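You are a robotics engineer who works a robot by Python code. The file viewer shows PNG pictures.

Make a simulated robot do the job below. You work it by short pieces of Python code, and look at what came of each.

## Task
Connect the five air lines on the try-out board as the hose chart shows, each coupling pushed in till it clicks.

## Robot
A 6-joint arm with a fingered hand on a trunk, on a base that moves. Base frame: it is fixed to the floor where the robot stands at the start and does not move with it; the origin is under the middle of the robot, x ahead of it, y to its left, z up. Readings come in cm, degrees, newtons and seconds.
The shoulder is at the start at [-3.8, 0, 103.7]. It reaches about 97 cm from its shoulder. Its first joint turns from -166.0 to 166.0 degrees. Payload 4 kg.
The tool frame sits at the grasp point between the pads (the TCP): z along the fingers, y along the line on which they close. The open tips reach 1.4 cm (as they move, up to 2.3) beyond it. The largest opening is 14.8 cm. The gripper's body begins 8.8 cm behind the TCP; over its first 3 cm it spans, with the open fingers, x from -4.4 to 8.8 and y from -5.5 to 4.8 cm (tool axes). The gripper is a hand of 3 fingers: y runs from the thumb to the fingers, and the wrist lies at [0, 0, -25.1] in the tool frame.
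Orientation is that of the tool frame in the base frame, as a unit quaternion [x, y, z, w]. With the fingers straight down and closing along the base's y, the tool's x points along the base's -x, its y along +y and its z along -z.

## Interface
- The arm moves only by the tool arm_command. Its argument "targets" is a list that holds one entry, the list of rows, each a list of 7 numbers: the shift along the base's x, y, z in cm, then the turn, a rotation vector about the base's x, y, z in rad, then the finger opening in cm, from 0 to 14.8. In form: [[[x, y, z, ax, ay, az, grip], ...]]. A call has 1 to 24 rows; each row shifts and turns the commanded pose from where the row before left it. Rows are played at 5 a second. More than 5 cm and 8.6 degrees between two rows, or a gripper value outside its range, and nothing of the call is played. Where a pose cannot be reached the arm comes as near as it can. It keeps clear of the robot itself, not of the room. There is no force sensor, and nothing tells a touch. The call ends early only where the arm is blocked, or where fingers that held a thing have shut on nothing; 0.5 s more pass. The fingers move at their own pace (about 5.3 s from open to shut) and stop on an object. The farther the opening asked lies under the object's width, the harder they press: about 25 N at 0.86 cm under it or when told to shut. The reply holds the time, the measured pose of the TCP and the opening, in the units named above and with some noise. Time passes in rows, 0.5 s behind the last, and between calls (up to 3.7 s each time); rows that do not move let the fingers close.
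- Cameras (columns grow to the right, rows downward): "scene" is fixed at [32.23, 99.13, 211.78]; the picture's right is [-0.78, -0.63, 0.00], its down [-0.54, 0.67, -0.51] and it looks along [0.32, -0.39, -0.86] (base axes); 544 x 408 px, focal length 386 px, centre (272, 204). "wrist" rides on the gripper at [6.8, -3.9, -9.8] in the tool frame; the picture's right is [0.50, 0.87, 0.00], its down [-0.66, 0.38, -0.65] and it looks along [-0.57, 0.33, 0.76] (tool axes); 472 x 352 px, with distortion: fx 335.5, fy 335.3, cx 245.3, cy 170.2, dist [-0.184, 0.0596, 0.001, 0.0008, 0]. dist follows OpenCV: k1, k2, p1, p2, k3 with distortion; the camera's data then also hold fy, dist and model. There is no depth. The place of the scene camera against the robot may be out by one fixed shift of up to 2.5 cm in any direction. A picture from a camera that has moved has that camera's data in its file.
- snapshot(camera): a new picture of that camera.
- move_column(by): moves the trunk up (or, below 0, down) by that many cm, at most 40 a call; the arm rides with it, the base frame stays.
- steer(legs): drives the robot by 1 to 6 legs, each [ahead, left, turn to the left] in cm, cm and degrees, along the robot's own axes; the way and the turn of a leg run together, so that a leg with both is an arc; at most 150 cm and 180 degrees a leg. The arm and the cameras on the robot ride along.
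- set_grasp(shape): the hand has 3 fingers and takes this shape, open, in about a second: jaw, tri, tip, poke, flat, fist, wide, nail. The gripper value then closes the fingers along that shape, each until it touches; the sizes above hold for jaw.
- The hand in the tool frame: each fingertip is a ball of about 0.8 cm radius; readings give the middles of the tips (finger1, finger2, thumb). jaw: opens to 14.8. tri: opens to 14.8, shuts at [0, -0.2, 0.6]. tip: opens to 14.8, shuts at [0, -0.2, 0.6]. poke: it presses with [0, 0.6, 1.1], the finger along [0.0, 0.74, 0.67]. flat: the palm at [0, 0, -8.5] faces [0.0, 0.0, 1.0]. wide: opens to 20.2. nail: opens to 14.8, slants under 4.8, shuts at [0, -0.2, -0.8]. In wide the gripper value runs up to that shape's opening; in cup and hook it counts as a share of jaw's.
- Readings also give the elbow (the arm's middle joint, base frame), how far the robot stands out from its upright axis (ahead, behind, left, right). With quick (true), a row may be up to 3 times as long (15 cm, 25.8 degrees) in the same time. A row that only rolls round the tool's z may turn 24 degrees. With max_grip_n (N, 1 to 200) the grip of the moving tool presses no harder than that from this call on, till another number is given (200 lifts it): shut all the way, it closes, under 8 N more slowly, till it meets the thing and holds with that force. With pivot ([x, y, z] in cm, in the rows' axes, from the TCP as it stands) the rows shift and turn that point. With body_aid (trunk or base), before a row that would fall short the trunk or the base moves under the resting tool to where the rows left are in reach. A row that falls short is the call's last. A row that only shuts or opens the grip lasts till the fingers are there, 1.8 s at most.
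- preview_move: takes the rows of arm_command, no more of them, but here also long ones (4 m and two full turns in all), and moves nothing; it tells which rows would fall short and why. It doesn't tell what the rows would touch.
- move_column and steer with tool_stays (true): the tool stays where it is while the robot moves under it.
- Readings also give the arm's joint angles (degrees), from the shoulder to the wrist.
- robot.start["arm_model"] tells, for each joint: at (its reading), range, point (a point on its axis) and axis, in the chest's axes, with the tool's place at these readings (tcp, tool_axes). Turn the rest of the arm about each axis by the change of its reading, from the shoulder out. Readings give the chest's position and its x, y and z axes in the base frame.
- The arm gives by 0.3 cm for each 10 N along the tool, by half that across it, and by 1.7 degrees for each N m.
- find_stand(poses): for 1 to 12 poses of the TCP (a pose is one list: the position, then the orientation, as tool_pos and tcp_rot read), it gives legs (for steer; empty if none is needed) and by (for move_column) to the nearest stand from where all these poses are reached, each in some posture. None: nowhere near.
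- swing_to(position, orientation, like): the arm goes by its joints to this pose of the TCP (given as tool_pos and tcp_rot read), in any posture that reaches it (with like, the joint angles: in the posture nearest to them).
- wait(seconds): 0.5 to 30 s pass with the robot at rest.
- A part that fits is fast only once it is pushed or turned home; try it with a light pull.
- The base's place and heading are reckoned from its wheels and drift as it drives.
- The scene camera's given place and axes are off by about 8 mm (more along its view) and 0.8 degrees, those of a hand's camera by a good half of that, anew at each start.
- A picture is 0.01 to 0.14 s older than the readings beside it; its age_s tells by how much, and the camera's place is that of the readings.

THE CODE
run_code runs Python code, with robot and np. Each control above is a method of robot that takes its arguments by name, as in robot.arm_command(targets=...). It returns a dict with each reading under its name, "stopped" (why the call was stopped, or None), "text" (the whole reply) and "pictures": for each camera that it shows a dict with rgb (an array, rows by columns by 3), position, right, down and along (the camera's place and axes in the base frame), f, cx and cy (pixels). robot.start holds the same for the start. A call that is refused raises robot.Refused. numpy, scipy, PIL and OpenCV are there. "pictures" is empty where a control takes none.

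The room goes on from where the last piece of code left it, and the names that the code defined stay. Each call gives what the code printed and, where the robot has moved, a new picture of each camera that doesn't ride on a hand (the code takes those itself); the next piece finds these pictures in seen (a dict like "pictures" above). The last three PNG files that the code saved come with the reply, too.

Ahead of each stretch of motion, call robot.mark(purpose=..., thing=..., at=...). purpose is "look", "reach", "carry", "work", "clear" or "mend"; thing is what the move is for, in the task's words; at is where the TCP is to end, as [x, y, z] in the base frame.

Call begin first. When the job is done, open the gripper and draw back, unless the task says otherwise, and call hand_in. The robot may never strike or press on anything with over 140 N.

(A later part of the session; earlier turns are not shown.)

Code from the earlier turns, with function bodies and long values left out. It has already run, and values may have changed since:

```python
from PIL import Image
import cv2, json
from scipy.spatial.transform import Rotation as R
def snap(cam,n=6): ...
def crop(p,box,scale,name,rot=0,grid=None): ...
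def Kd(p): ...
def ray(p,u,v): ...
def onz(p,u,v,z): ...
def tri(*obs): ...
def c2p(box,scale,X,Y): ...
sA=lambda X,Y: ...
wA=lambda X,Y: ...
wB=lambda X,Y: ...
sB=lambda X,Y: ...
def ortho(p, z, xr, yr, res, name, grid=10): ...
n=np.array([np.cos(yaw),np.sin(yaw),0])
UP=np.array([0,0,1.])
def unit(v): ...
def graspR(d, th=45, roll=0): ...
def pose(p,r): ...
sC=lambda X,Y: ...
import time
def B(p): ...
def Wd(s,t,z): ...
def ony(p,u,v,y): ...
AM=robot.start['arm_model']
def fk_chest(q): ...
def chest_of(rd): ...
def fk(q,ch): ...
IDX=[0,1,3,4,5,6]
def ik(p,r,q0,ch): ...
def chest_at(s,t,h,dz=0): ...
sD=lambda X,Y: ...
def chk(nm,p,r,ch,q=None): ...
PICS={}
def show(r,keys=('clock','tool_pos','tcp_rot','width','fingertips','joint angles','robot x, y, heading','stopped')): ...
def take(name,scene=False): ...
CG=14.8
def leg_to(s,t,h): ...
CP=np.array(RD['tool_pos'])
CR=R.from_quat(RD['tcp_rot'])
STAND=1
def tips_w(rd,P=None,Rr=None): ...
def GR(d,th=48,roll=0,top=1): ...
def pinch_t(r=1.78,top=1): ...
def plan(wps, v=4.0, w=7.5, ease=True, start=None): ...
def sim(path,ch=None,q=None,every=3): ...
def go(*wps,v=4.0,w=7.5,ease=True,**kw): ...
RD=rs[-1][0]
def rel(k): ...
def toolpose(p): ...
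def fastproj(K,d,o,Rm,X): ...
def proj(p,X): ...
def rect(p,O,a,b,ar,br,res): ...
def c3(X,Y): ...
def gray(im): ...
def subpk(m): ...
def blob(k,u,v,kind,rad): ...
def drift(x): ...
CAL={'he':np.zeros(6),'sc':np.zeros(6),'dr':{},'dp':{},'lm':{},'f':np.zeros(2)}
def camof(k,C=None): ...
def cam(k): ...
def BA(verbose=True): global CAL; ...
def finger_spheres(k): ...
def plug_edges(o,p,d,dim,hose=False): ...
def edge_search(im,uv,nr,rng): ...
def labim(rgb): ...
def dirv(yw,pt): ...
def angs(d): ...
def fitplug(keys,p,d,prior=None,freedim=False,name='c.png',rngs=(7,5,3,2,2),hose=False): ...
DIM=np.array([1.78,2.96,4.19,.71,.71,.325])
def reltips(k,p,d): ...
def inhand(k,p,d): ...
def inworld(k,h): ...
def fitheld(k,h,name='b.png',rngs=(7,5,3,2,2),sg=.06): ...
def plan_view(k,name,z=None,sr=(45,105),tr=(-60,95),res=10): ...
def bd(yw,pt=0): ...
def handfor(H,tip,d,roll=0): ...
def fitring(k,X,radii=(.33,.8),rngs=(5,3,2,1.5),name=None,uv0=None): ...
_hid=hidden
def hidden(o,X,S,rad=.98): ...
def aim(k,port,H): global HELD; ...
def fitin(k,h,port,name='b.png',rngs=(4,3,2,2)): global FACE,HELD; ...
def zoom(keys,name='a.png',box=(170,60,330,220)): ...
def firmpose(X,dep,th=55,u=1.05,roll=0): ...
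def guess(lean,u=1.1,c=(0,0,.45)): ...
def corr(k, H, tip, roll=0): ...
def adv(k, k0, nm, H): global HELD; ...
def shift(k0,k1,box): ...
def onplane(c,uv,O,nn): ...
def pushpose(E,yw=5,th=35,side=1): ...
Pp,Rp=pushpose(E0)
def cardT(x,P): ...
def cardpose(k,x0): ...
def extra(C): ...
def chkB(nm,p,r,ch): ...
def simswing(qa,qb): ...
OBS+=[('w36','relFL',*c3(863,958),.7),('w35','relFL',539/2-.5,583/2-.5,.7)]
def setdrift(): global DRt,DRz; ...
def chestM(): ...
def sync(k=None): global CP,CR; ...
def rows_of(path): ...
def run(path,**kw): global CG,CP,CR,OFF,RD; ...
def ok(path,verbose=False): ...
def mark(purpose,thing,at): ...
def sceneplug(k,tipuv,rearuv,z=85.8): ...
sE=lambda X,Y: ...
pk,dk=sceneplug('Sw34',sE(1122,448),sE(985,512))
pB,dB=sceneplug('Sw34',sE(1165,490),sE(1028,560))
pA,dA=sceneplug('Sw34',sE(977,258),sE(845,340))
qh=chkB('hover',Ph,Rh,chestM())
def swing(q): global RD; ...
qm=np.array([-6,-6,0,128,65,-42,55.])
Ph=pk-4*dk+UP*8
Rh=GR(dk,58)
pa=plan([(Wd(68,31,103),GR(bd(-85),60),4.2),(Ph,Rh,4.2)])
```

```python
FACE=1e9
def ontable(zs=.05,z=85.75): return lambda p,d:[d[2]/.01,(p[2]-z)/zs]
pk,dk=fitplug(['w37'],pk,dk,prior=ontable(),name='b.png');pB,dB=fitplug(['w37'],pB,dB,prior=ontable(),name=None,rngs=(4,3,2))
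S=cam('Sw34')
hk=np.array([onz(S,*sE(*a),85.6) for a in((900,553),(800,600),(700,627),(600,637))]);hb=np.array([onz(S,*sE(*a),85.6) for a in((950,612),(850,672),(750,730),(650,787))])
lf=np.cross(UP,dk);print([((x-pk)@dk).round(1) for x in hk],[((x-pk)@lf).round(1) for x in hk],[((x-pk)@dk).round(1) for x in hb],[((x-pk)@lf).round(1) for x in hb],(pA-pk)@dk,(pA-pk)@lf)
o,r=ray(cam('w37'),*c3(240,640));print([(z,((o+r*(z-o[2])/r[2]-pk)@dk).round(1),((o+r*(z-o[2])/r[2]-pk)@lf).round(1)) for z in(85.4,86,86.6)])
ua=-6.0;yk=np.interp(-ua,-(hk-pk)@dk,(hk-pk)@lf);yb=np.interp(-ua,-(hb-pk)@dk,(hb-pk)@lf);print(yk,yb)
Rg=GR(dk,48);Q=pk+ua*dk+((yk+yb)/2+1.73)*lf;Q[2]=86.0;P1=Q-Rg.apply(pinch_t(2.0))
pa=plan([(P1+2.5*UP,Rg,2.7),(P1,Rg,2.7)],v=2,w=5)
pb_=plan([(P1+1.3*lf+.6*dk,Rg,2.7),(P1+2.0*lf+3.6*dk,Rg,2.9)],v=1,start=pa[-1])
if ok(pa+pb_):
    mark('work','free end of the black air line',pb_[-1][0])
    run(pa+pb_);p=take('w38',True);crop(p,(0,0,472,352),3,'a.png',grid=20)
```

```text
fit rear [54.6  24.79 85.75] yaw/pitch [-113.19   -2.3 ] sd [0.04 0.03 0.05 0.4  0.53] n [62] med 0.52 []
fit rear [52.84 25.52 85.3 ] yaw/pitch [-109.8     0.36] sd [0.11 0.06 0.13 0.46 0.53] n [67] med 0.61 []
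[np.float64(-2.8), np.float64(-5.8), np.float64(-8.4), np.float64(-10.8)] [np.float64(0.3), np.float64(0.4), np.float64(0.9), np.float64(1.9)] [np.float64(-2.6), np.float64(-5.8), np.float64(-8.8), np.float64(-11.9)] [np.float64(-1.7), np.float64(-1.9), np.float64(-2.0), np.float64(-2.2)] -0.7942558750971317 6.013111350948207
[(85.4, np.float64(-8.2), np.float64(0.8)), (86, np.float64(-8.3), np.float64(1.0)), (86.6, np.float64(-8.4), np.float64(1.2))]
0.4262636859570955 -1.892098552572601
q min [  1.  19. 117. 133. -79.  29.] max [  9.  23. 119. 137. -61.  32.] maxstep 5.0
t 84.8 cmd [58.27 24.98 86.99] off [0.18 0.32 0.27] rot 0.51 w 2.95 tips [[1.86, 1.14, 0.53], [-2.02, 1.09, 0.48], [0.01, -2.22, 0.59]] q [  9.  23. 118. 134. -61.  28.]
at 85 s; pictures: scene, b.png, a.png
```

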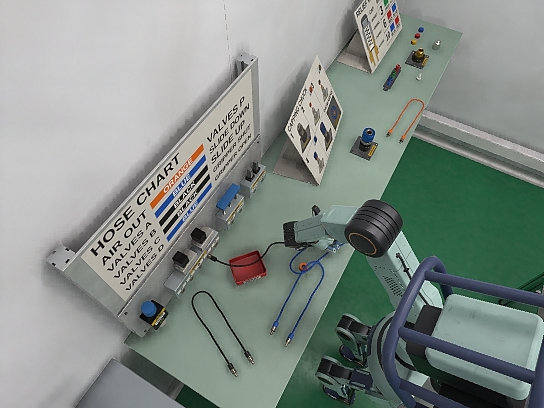

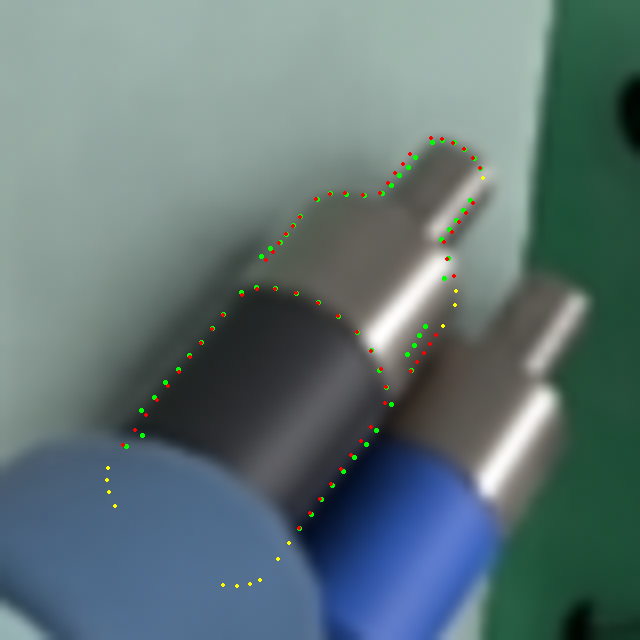

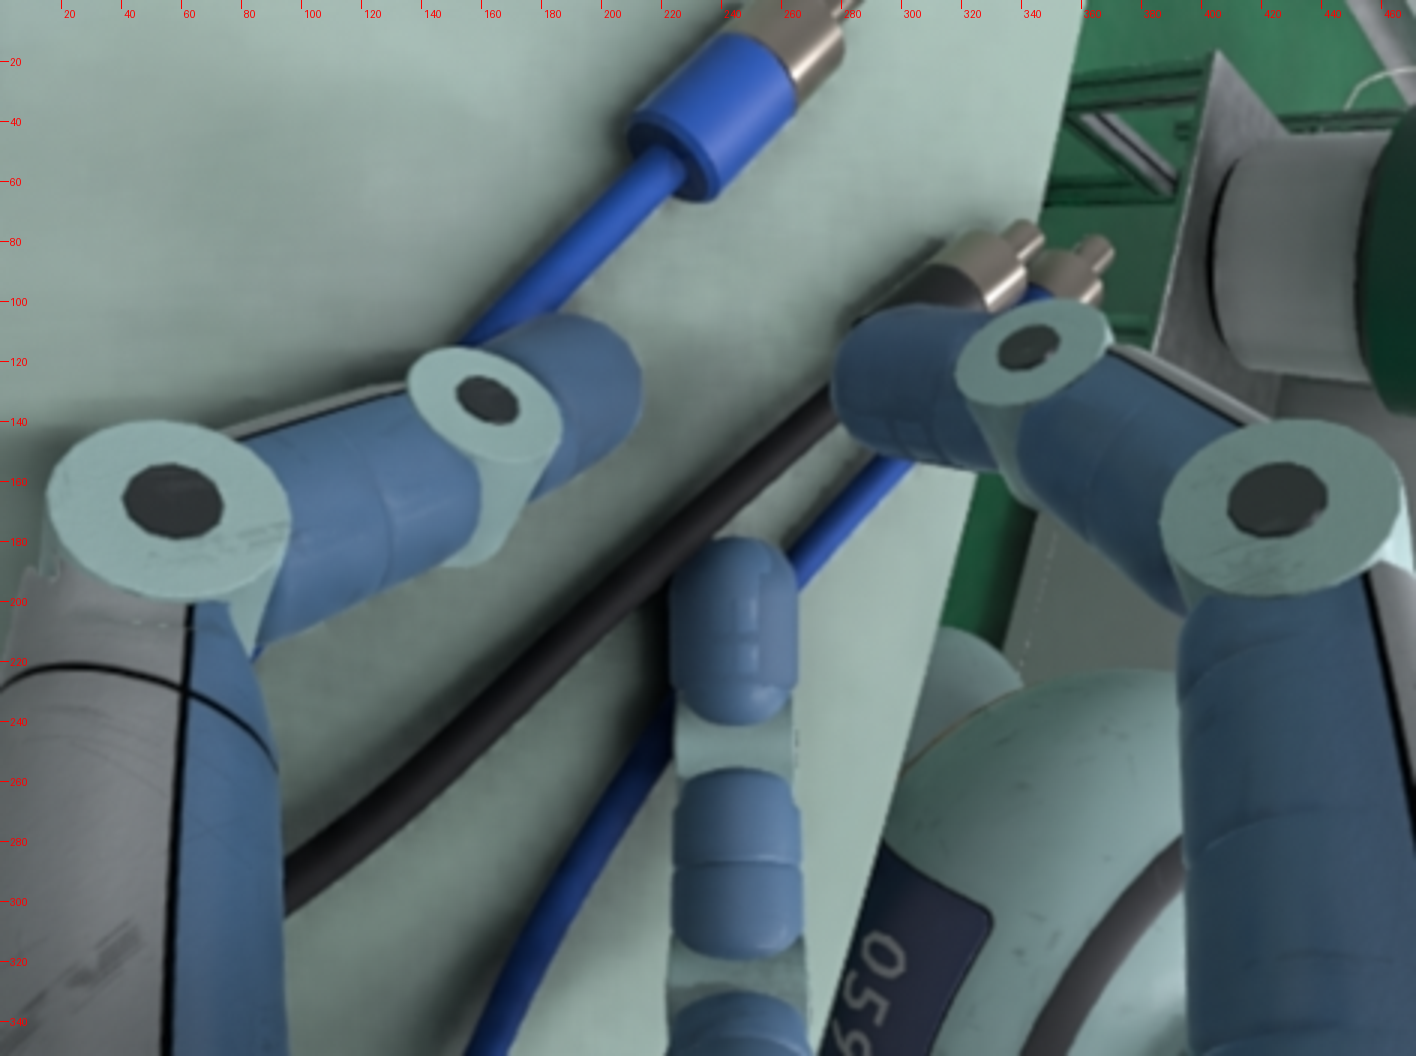

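```python
def labim(rgb):
    L=cv2.cvtColor(rgb.astype(np.float32)/255,cv2.COLOR_RGB2Lab);L[...,0]*=.4;return L
_lab=labim
def labplug(rgb):
    L=_lab(rgb);L[...,0]=cv2.morphologyEx(L[...,0].copy(),cv2.MORPH_OPEN,cv2.getStructuringElement(cv2.MORPH_ELLIPSE,(7,7)))*.7;return L
import types
_fp=fitplug
def fitplug(*a,**k):
    global labim
    labim=labplug
    try: return _fp(*a,**k)
    finally: labim=_lab
fitplug(['w37'],pk,dk,prior=ontable(.3),name=None)
pA2,dA2=fitplug(['w38'],pA,dA,prior=ontable(1),name=None,hose=True);pA1,dA1=fitplug(['w37'],pA,dA,prior=ontable(1),name=None,hose=True)
c=cam('w38');tp=onz(c,*c3(1028,234),85.75);h1=onz(c,*c3(830,405),85.7);d=unit(tp-h1)
pk2,dk2=fitplug(['w38'],tp-4.19*d,d,prior=ontable(),name='b.png',rngs=(4,3,2));reltips('w38',pk2,dk2)
tp=onz(c,*c3(1098,247),85.75);pB2,dB2=fitplug(['w38'],tp-4.19*dB,dB,prior=lambda p,d:ontable()(p,d)+[(d-dB)@lf/.01],name=None,rngs=(2,2))
lf2=np.cross(UP,dk2)
for nm,p_,d_ in(('A',pA2,dA2),('B',pB2,dB2)): print(nm,[(((p_+u*d_-pk2)@dk2).round(1),((p_+u*d_-pk2)@lf2).round(1)) for u in(-3,0,3)])
print('tips z',(c['P']+c['Rt'].apply(RD['fingertips']))[:,2],'edge',B(onz(c,*c3(1060,100),85.05)),B(onz(c,*c3(880,850),85.05)))
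```

```text
fit rear [55.18 25.09 86.49] yaw/pitch [-114.42   -2.99] sd [0.13 0.1  0.2  0.37 0.75] n [62] med 0.49 []
fit rear [60.38 22.46 85.93] yaw/pitch [-112.31   -0.04] sd [0.04 0.04 0.07 0.26 0.54] n [45] med 0.57 []
fit rear [59.86 21.86 85.64] yaw/pitch [-106.2    -0.09] sd [0.03 0.06 0.11 0.29 0.58] n [43] med 0.49 []
fit rear [54.92 22.79 85.76] yaw/pitch [-123.61   -0.33] sd [0.05 0.03 0.05 0.33 0.35] n [57] med 0.58 []
tips rel. plug (along,left,up) [[-2.33, 1.21, 2.67], [-4.33, -1.1, 0.28], [-4.87, 2.75, 0.24]]
fit rear [51.92 22.82 85.76] yaw/pitch [-110.29    0.16] sd [0.08 0.05 0.05 0.58 0.51] n [31] med 0.52 []
A [(np.float64(-6.4), np.float64(3.6)), (np.float64(-3.5), np.float64(4.2)), (np.float64(-0.5), np.float64(4.8))]
B [(np.float64(-0.9), np.float64(-2.9)), (np.float64(2.0), np.float64(-2.2)), (np.float64(4.9), np.float64(-1.5))]
tips z [88.45 86.07 86.04] edge [51.08 16.63 85.05] [50.97 31.5  85.05]
at 85 s; pictures: b.png
```

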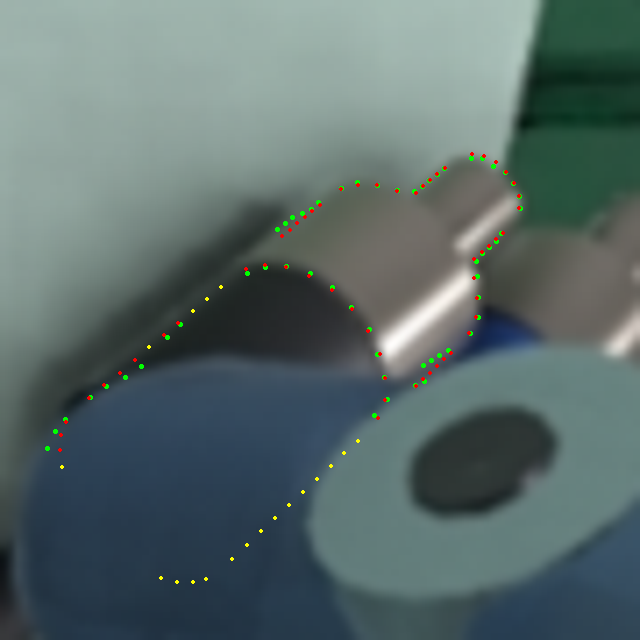

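```python
Rg=GR(unit(dk2+dk),47)
def at(p,d,u,y,z,Rg,r=2.2):
    Q=p+u*d+y*unit(np.cross(UP,d));Q[2]=z;return Q-Rg.apply(pinch_t(r))
pa=plan([(at(pk2,dk2,-3.5,.6,86.3,Rg),Rg,2.9),(at(pk2,dk2,-1.8,.7,86.15,Rg),Rg,2.9),(at(pk2,dk2,-2.0,2.0,86.1,Rg),Rg,2.9)],v=1)
if ok(pa):
    run(pa);p=take('w39',True);crop(p,(0,0,472,352),3,'a.png',grid=20)
    pk3,dk3=fitplug(['w39'],pk2+.9*lf2,dk2,prior=ontable(),name='b.png',rngs=(10,7,4,3,2));reltips('w39',pk3,dk3)
```

```text
q min [  9.  22. 116. 134. -62.  27.] max [ 13.  24. 118. 136. -61.  29.] maxstep 2.0
t 86.3 cmd [57.54 22.63 87.31] off [-0.08  0.26  0.1 ] rot 0.48 w 2.95 tips [[1.86, 1.14, 0.53], [-2.0, 1.2, 0.57], [-0.03, -2.3, 0.64]] q [ 13.  23. 116. 136. -62.  27.]
fit rear [56.52 22.48 85.93] yaw/pitch [-132.99   -0.38] sd [0.09 0.02 0.1  0.47 0.65] n [38] med 1.21 []
tips rel. plug (along,left,up) [[0.85, 0.74, 2.7], [-0.84, -1.77, 0.3], [-1.85, 2.11, 0.19]]
at 87 s; pictures: scene, a.png, b.png
```

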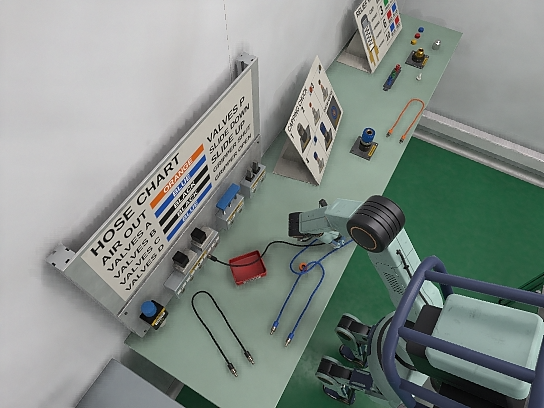

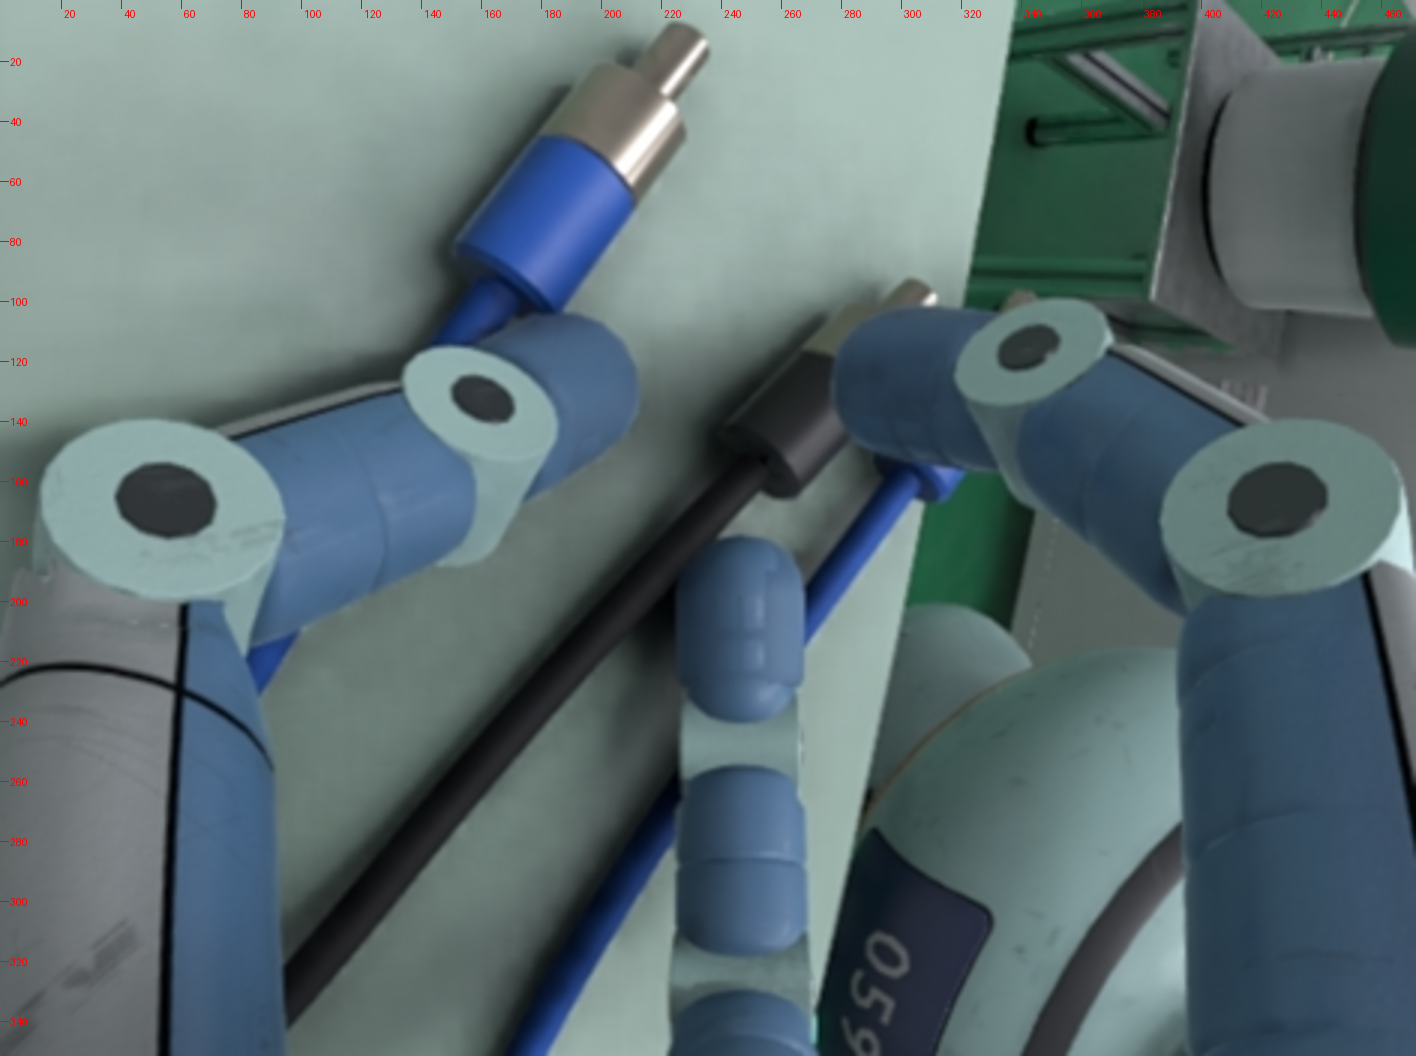

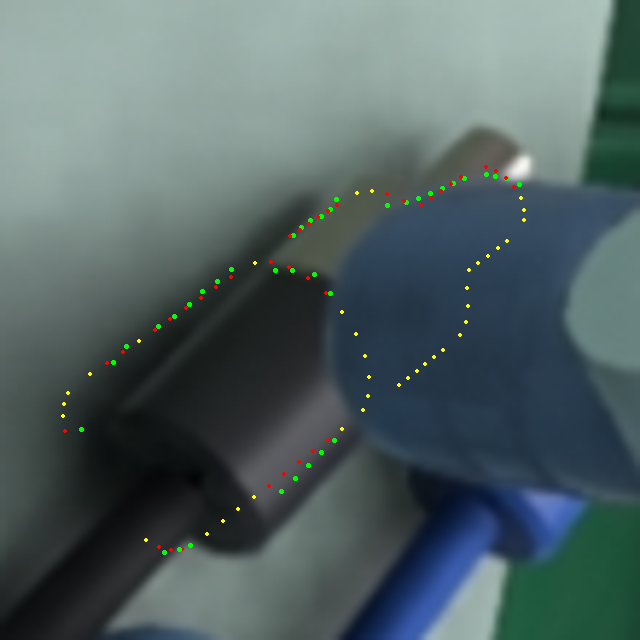

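```python
def finger_spheres(k):
    c=cam(k);S=[]
    for t in PICS[k]['rd']['fingertips']:
        t=np.array(t);r=np.hypot(t[0],t[1]);e=np.array([t[0],t[1],0])/r
        kn=e*(3.85+.42*r)+UP*(-3.05)
        for a in np.linspace(.05,1,12): S.append(t+(kn-t)*a+.25*e*np.sin(np.pi*a))
        for a in np.linspace(0,1,10): S.append(kn+(e*3.9-UP*8.8-kn)*a)
    return c['P']+c['Rt'].apply(S)
def showmask(k,name):
    c=cam(k);V,U=np.mgrid[0:352:2,0:472:2];K,d=Kd(c);xy=cv2.undistortPoints(np.stack([U,V],-1).reshape(-1,1,2).astype(float),K,d)[:,0]
    X=c['position']+30*(xy[:,:1]*c['right']+xy[:,1:]*c['down']+c['along']);m=_hid(c['position'],X,finger_spheres(k),.98).reshape(U.shape).astype(np.uint8)
    im=cv2.resize(c['rgb'],None,fx=2,fy=2);cs,_=cv2.findContours(cv2.resize(m,None,fx=4,fy=4,interpolation=cv2.INTER_NEAREST),cv2.RETR_LIST,cv2.CHAIN_APPROX_NONE);cv2.drawContours(im,cs,-1,(255,0,0),1);Image.fromarray(im).save(name)
showmask('w39','a.png');showmask('w21','c.png')
def pick(k,tip,rear,z=85.75,zs=.05,**kw):
    c=cam(k);a=onz(c,*c3(*tip),z);b=onz(c,*c3(*rear),z);return fitplug([k],b,unit(a-b),prior=ontable(zs,z),rngs=(3,2,2),**kw)
pA3,dA3=pick('w39',(692,36),(503,281),zs=1,name=None)
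pk3,dk3=pick('w39',(917,292),(757,462),name='b.png',hose=True);reltips('w39',pk3,dk3)
lf3=np.cross(UP,dk3);pB3=onz(cam('w39'),*c3(915,475),85.7);print(B(pB3),(pB3-pk3)@dk3,(pB3-pk3)@lf3,(pA3-pk3)@dk3,(pA3-pk3)@lf3)
```

```text
fit rear [60.29 20.96 85.86] yaw/pitch [-109.16   -1.11] sd [0.03 0.02 0.05 0.2  0.42] n [71] med 0.43 []
fit rear [55.8  22.61 85.71] yaw/pitch [-122.85   -0.67] sd [0.05 0.02 0.06 0.4  0.53] n [47] med 0.62 []
tips rel. plug (along,left,up) [[0.56, 1.2, 2.92], [-1.53, -0.98, 0.51], [-1.83, 3.03, 0.4]]
[52.3  22.43 85.7 ] 2.48411566366895 -2.4701290114822694 -1.7824229086078627 4.437085320856288
at 87 s; pictures: a.png, c.png, b.png
```

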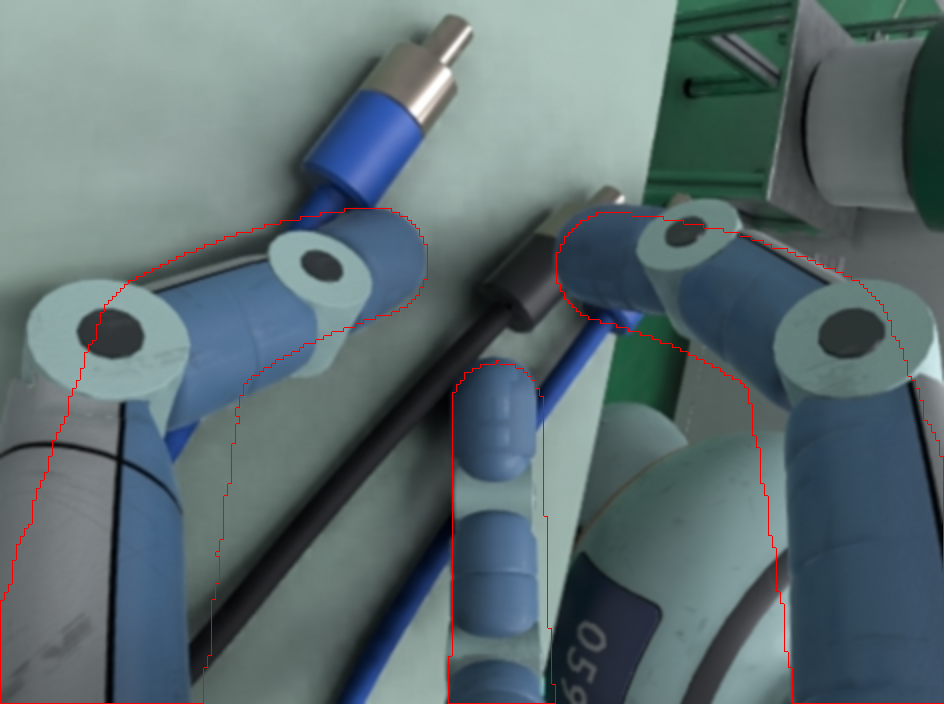

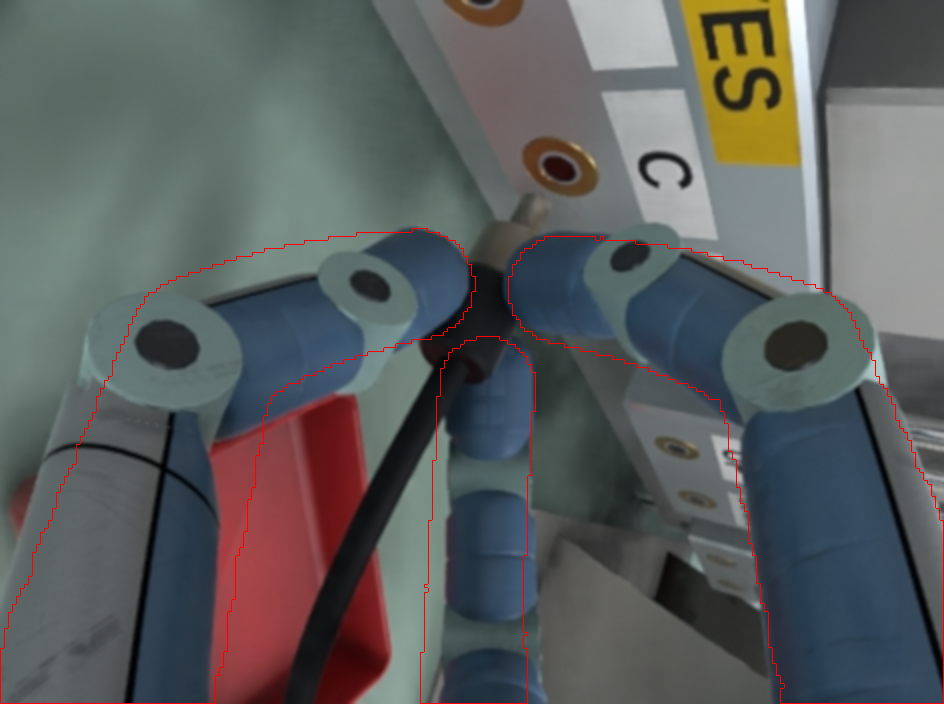

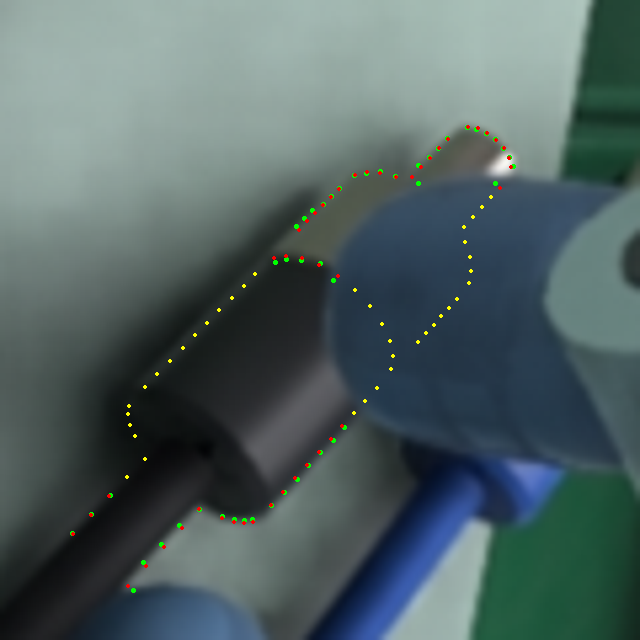

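```python
pk3,dk3=pick('w39',(917,292),(757,462),z=85.8,zs=.02,name=None,hose=True);dk3[2]=0;dk3=unit(dk3)
NK=[40]
def tk(scene=False):
    k='w%d'%NK[0];NK[0]+=1;take(k,scene);return k
off=cam('w39')['P']-CP;off[2]=0;print(B(off))
Rg=GR(dk3,51);mark('reach','free end of the black air line',pk3)
pa=plan([(at(pk3,dk3,-1.3,.1,86.15,Rg)-off,Rg,2.9),(at(pk3,dk3,.75,.05,86.0,Rg)-off,Rg,2.9)],v=1)
if ok(pa):
    run(pa);k=tk();p_,d_=fitplug([k],pk3,dk3,prior=ontable(.05,85.8),name=None,rngs=(4,3,2),hose=True);reltips(k,p_,d_)
    def pinch(k,p_,d_,u=.8,dz=-.2):
        # centre on the plug as seen in picture k and close lightly while sinking
        c=cam(k);m=c['P']+c['Rt'].apply(pinch_t(2.2));lf=unit(np.cross(UP,d_));e=p_+u*d_-m;print('to go: along %.2f left %.2f up %.2f'%(e@d_,e@lf,e[2]))
        P1=CP+e*[1,1,0];z=e[2]+dz
        run([(P1+UP*z*.4,CR,1.3),(P1+UP*z*.8,CR,1.3)]+[(P1+UP*z,CR,1.3)]*3,max_grip_n=5)
        k2=tk();return k2,fitheld(k2,inhand(k2,p_,d_),rngs=(4,3,2,2))
    k2,H=pinch(k,p_,d_);zoom([k,k2])
```

```text
fit rear [55.87 22.61 85.79] yaw/pitch [-123.18   -1.23] sd [0.02 0.02 0.02 0.34 0.47] n [47] med 0.49 []
[-0.05  0.22  0.  ]
q min [ 12.  23. 114. 134. -68.  27.] max [ 14.  27. 116. 136. -62.  32.] maxstep 4.0
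t 88.0 cmd [55.3  21.64 87.23] off [0.04 0.27 0.08] rot 0.60 w 2.98 tips [[1.86, 1.14, 0.53], [-2.0, 1.2, 0.57], [-0.03, -2.3, 0.64]] q [ 14.  26. 116. 135. -66.  31.]
fit rear [55.61 22.66 85.78] yaw/pitch [-123.96   -0.16] sd [0.05 0.01 0.04 0.48 0.53] n [42] med 0.76 []
tips rel. plug (along,left,up) [[2.55, 0.33, 2.89], [0.51, -1.69, 0.3], [0.5, 2.32, 0.19]]
to go: along 0.26 left -0.35 up -0.29
t 89.5 cmd [54.87 21.68 86.74] off [0.01 0.32 0.15] rot 0.57 w 1.63 tips [[0.67, 0.3, 0.26], [-1.08, 0.92, 0.45], [0.05, -1.48, 0.53]] q [ 14.  26. 116. 135. -66.  32.]
fit rear [56.25 22.34 86.98] yaw/pitch [-131.13  -16.57] sd [0.08 0.02 0.1  0.66 0.66] n [35] med 0.52 []
tips rel. plug (along,left,up) [[1.73, -0.4, 0.84], [1.63, -1.89, -0.28], [1.28, 0.71, -0.64]]
in hand [-0.2  -0.96 -0.96] [0.26 0.3  0.92] tip [0.9  0.29 2.88] lean 66.5 side -7.3
at 90 s; pictures: scene, b.png, a.png
```

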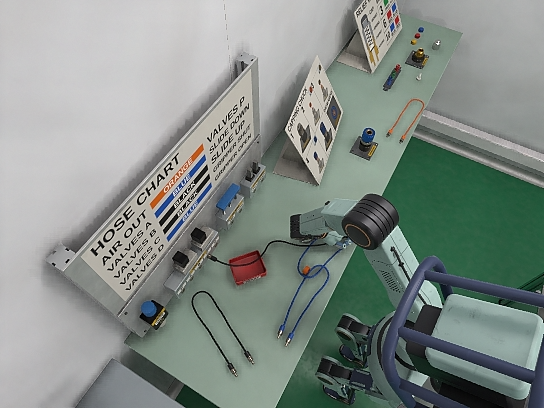

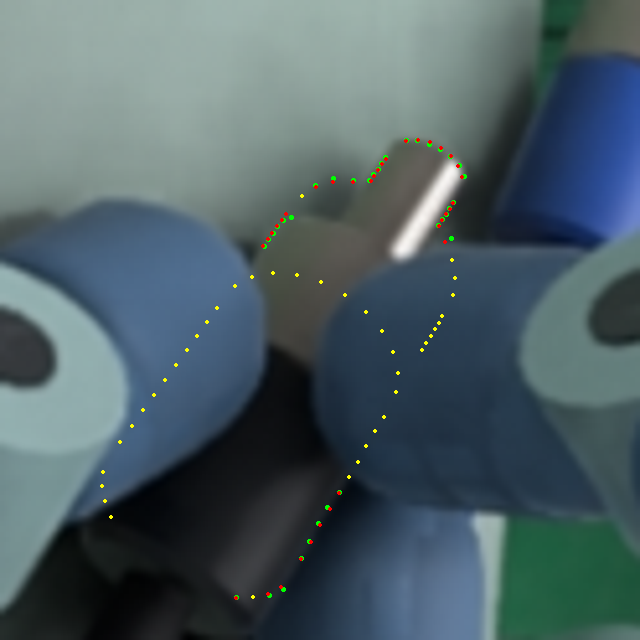

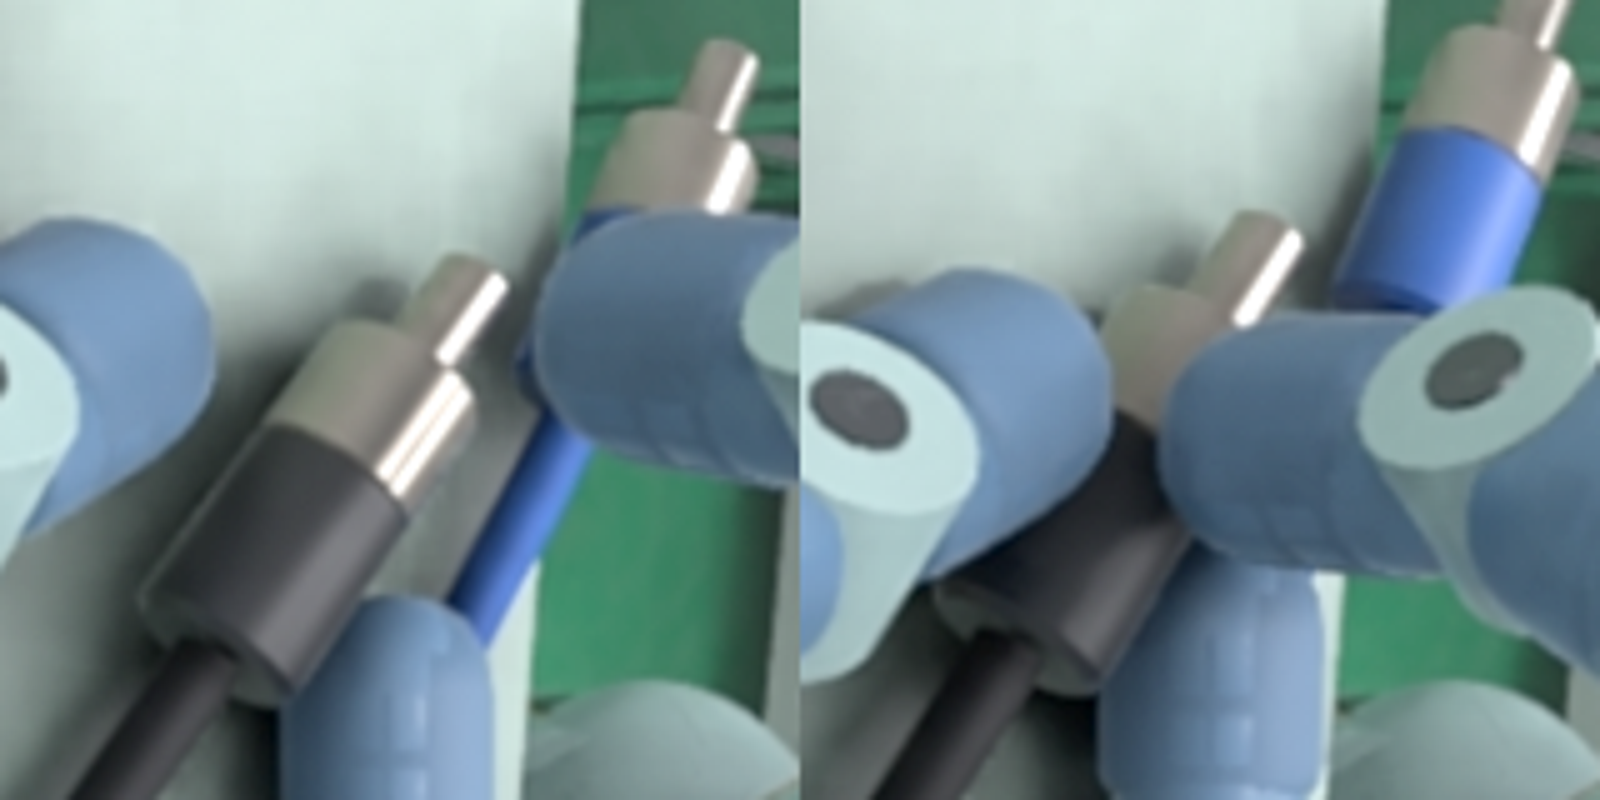

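```python
R1_=np.array([.866,.5,0]);L1_=np.array([.5,-.866,0])
def hpose(T,u,lean,side,h,y=0):
    le,si=np.radians([lean,side]);d=unit(np.cos(le)*np.cos(si)*R1_+np.sin(le)*np.cos(si)*UP+np.sin(si)*L1_);upv=unit(np.cross(d,L1_));upv*=np.sign(upv@R1_)
    return (T[1]+T[2])/2+h*upv+y*L1_-u*d,d
def findheld(k,name='b.png',face=1e9,leans=range(38,86,4),top=6):
    global FACE
    FACE=face;c=cam(k);T=np.array(PICS[k]['rd']['fingertips']);S=finger_spheres(k);L=cv2.GaussianBlur(labplug(c['rgb']),(0,0),1.0)
    gx=cv2.Sobel(L,-1,1,0)/8;gy=cv2.Sobel(L,-1,0,1)/8;Rm=c['Rt'].as_matrix()
    def score(h):
        X,Tn=plug_edges(c['position'],c['P']+Rm@h[0],Rm@h[1],DIM,True);uv=proj(c,X);t=proj(c,X+.01*Tn)-uv;t/=np.linalg.norm(t,axis=1)[:,None]
        i=np.clip(uv.round().astype(int),0,[471,351]);a=gx[i[:,1],i[:,0]];b=gy[i[:,1],i[:,0]];gn=np.linalg.norm(a*t[:,1:]-b*t[:,:1],axis=1);gt=np.linalg.norm(a*t[:,:1]+b*t[:,1:],axis=1)
        v=~hidden(c['position'],X,S);return (np.clip(gn-1.5*gt,-.3,1.5)[v]).sum()/(v.sum()+10)
    C=sorted(((score(hpose(T,*x)),x) for x in((u,le,si,h) for u in np.arange(.5,1.8,.15) for le in leans for si in(-9,-4.5,0,4.5,9) for h in(-.4,-.2,0,.2,.4,.6))),reverse=True)
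    from scipy.optimize import minimize
    best=min((minimize(lambda x:-score(hpose(T,*x))+x[4]**2,np.r_[x,0],method='Nelder-Mead',options={'initial_simplex':np.r_[x,0]+np.vstack([np.zeros(5),np.diag([.08,2,2,.1,.08])]),'maxfev':200}) for s,x in C[:top]),key=lambda s:s.fun)
    print('search',best.x,-best.fun);return fitheld(k,hpose(T,*best.x),name=name,rngs=(2,2,1.5))
t0=time.time();H=findheld(k2);print(time.time()-t0)
s=snap('scene',8);s['rd']=PICS[k2]['rd'];s['stand']=STAND;PICS['S'+k2]=s
def ring_at(k):
    im=PICS[k]['rgb'].astype(float);m=np.clip(im[...,0]-im[...,2]-60,0,None);m[:245]=0;m[300:]=0;m[:,:280]=0;m[:,340:]=0;Y,X=np.mgrid[:408,:544]
    P=onz(cam(k),(m*X).sum()/m.sum(),(m*Y).sum()/m.sum(),86.2);print('ring',k,B(P),int(m.sum()));return P
for kk in('Sw0','Sw34','Sw38','Sw39','S'+k2): ring_at(kk)
im=np.hstack([PICS[kk]['rgb'][235:305,275:345] for kk in('Sw0','Sw39','S'+k2)]);Image.fromarray(im).resize((1680,560),Image.BICUBIC).save('a.png')
crop(PICS[k2],(0,0,472,352),2.5,'c.png')
```

```text
search [ 1.29 54.1   3.37 -0.2   0.02] 0.6281064426686788
fit rear [55.71 22.99 85.99] yaw/pitch [-119.05   -3.03] sd [0.05 0.01 0.05 0.45 0.52] n [39] med 0.45 []
tips rel. plug (along,left,up) [[1.88, 0.04, 1.41], [1.22, -1.33, 0.33], [1.35, 1.31, 0.09]]
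in hand [-1.36 -0.66 -0.42] [0.55 0.23 0.81] tip [0.93 0.29 2.95] lean 53.7 side 4.4
3.8909595012664795
ring Sw0 [64.3  40.81 86.2 ] 451
ring Sw34 [64.29 40.98 86.2 ] 802
ring Sw38 [64.28 40.91 86.2 ] 620
ring Sw39 [64.27 40.93 86.2 ] 592
ring Sw41 [62.21 41.34 86.2 ] 1208
at 91 s; pictures: b.png, a.png, c.png
```

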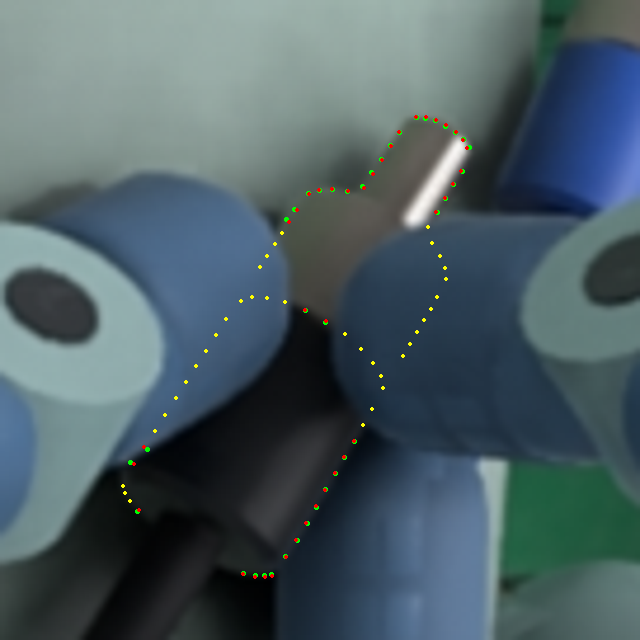

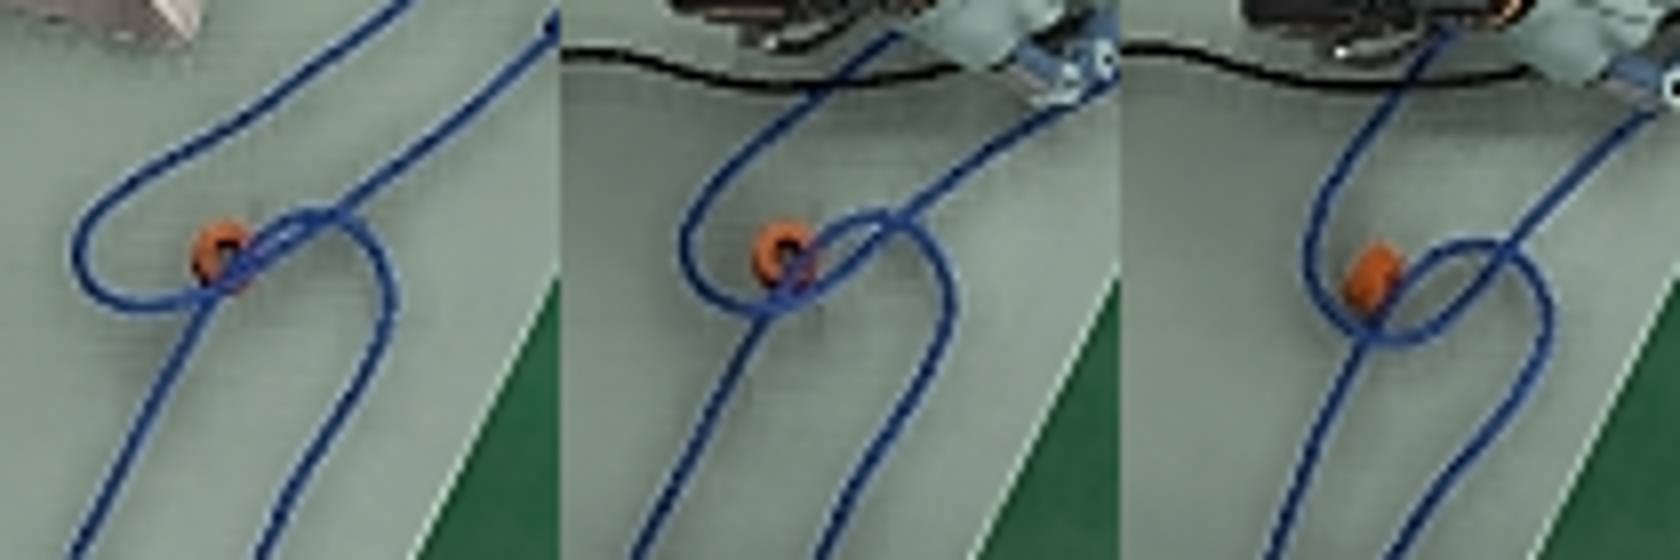

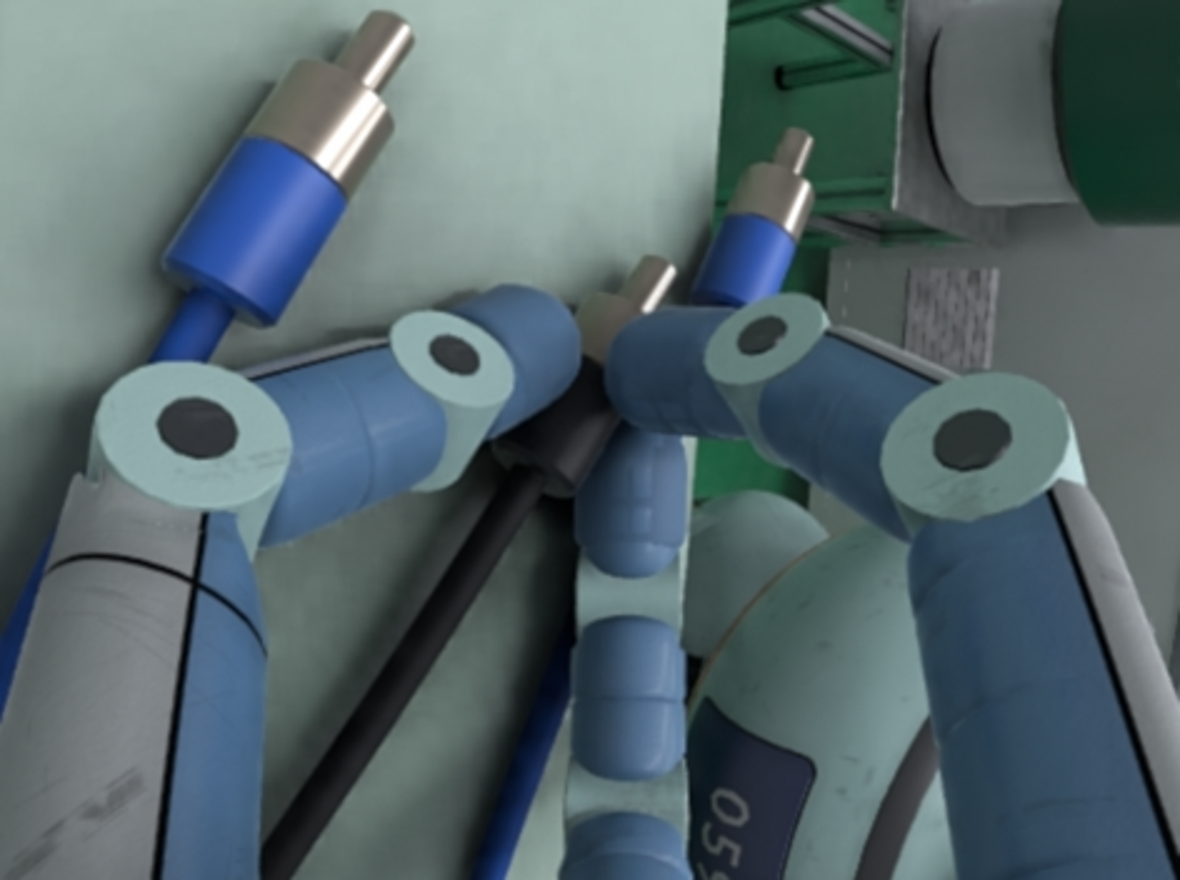

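```python
mark('carry','black air line to GRIPPER SHUT',CAL['lm']['SHUT']-4*n)
dkk=inworld(k2,H)[1];dkk[2]=0
P1=CP+2.2*UP-.3*dkk
run([(CP+.6*UP,CR,1.3),(CP+1.4*UP,CR,1.3),(P1,CR,1.3)])
ka=tk();H=fitheld(ka,H,name=None,rngs=(4,3,2))
run([(P1,CR,.6),(P1,CR,.6)],max_grip_n=10)
kb=tk(True);H=findheld(kb);zoom([ka,kb]);ring_at('S'+kb)
```

```text
t 92.3 cmd [55.05 21.92 88.94] off [-0.01  0.35  0.01] rot 0.41 w 1.5 tips [[0.67, 0.42, 0.45], [-1.25, 0.86, 0.42], [0.0, -1.63, 0.48]] q [ 14.  23. 116. 136. -68.  30.]
fit rear [55.77 23.18 87.84] yaw/pitch [-117.5    -0.74] sd [0.04 0.01 0.04 0.45 0.51] n [47] med 0.49 []
tips rel. plug (along,left,up) [[2.05, -0.11, 1.43], [1.0, -1.36, 0.32], [1.23, 1.41, 0.14]]
in hand [-1.45 -0.7  -0.27] [0.59 0.22 0.78] tip [1.01 0.23 3.  ] lean 51.2 side 5.8
t 92.8 cmd [55.05 21.92 88.94] off [ 0.03  0.32 -0.01] rot 0.39 w 1.58 tips [[0.61, 0.47, 0.33], [-1.13, 0.85, 0.48], [-0.02, -1.53, 0.54]] q [ 14.  24. 116. 136. -68.  30.]
search [ 1.2  53.99  3.33 -0.26  0.02] 0.8845726910657323
fit rear [55.81 23.17 87.82] yaw/pitch [-117.88   -1.23] sd [0.04 0.01 0.04 0.46 0.52] n [45] med 0.49 []
tips rel. plug (along,left,up) [[1.93, -0.16, 1.51], [1.13, -1.29, 0.38], [1.29, 1.32, 0.15]]
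in hand [-1.46 -0.7  -0.27] [0.58 0.22 0.79] tip [0.96 0.23 3.02] lean 51.8 side 5.5
ring Sw43 [62.2  41.28 86.2 ] 1199
at 93 s; pictures: scene, b.png, a.png
```

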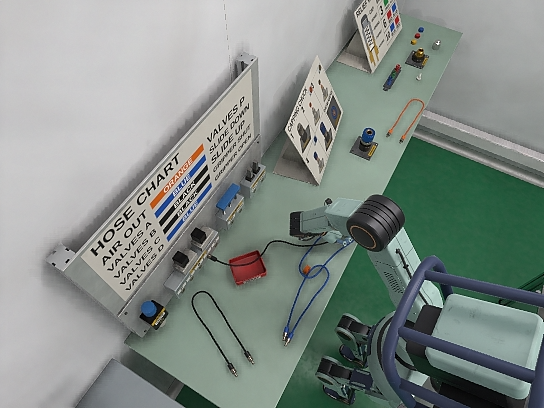

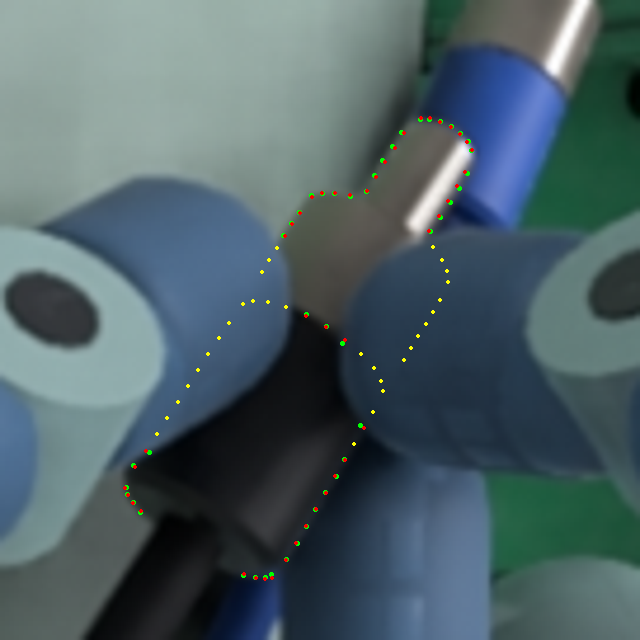

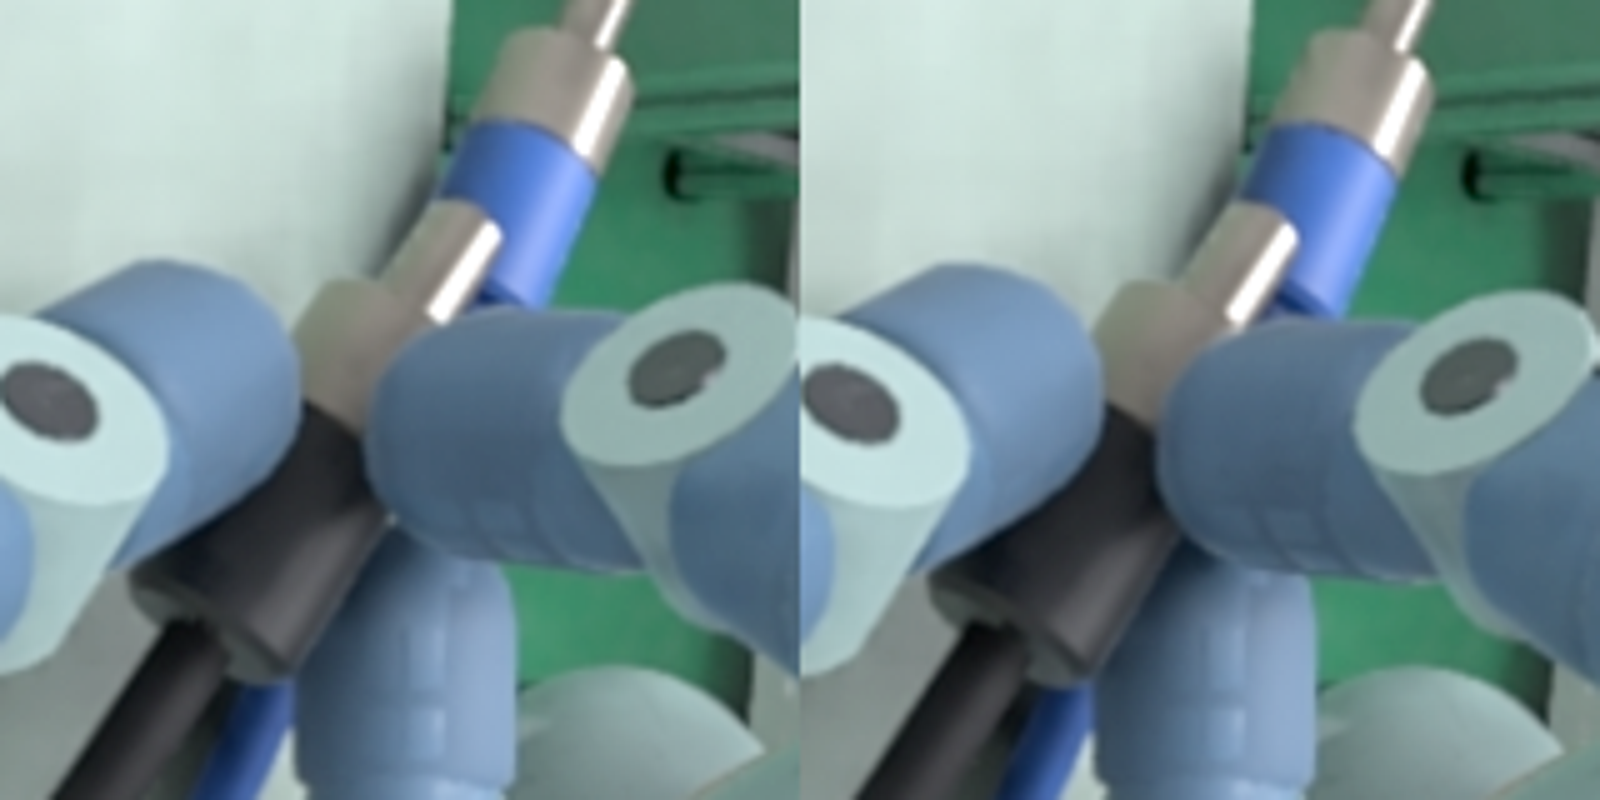

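```python
pa=plan([(Wd(58,21,93),GR(bd(-120,3),51),None),(Wd(67,19,93),GR(bd(-75,2),51),None),(Wd(75,20,91),GR(bd(-42),51),None)],v=3)
if ok(pa):
    run(pa);ka=tk(True);H=findheld(ka,name=None)
    run([(CP,CR,.3)]*3,max_grip_n=15)
    kb=tk();H=findheld(kb);zoom([ka,kb]);plan_view('S'+ka,'c.png',sr=(45,100),tr=(0,90),res=16)
```

```text
q min [ 10.  12. 116.  32. -69.  22.] max [ 22.  24. 130. 136. -26.  47.] maxstep 13.0
t 96.0 cmd [75. 20. 91.] off [-0.04  0.26 -0.07] rot 0.86 w 0.56 tips [[0.85, 0.51, 0.62], [-1.03, 0.56, 0.62], [0.0, -1.17, 0.55]] q [ 21.  15. 129.  35. -27.  45.]
STOPPED clock: 96.0
tool_pos: [70.6, 32.08, 90.85]
tcp_rot: [0.901, -0.024, 0.367, 0.23]
width: 0.56
shape: jaw
fingertips: [[0.85, 0.51, 0.62], [-1.03, 0.56, 0.62], [0.0, -1.17, 0.55]]
joint angles: [21.0, 15.3, 0.0, 128.8, 34.7, -26.6, 45.1]
elbow: [36.67, 48.58, 136.21]
joints allow a turn about the tool's z of: [120.0, -210.0]
trunk travel left (down, up): [-18.8, 12.9]
robot x, y, heading: [20.85, 50.36, 9.5]
stands out: [48.4, 31.1, 34.0, 28.7]
chest position: [14.13, 49.8, 104.34]
chest axes: [[0.9699, 0.1603, -0.1834], [-0.1631, 0.9866, 0.0001], [0.1809, 0.0299, 0.983]]
stopped in row 14: the held thing left the tool; the commanded pose is now the measured one
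Traceback (most recent call last):
  File "code60", line 4, in <module>
    run(pa);ka=tk(True);H=findheld(ka,name=None)
    ~~~^^^^
  File "code51", line 30, in run
    if RD['stopped'] or 'out of reach' in RD['text']: print('STOPPED',RD['text']);sync();raise RuntimeError('stopped')
                                                                                         ^^^^^^^^^^^^^^^^^^^^^^^^^^^^^
RuntimeError: stopped
at 96 s; pictures: scene
```

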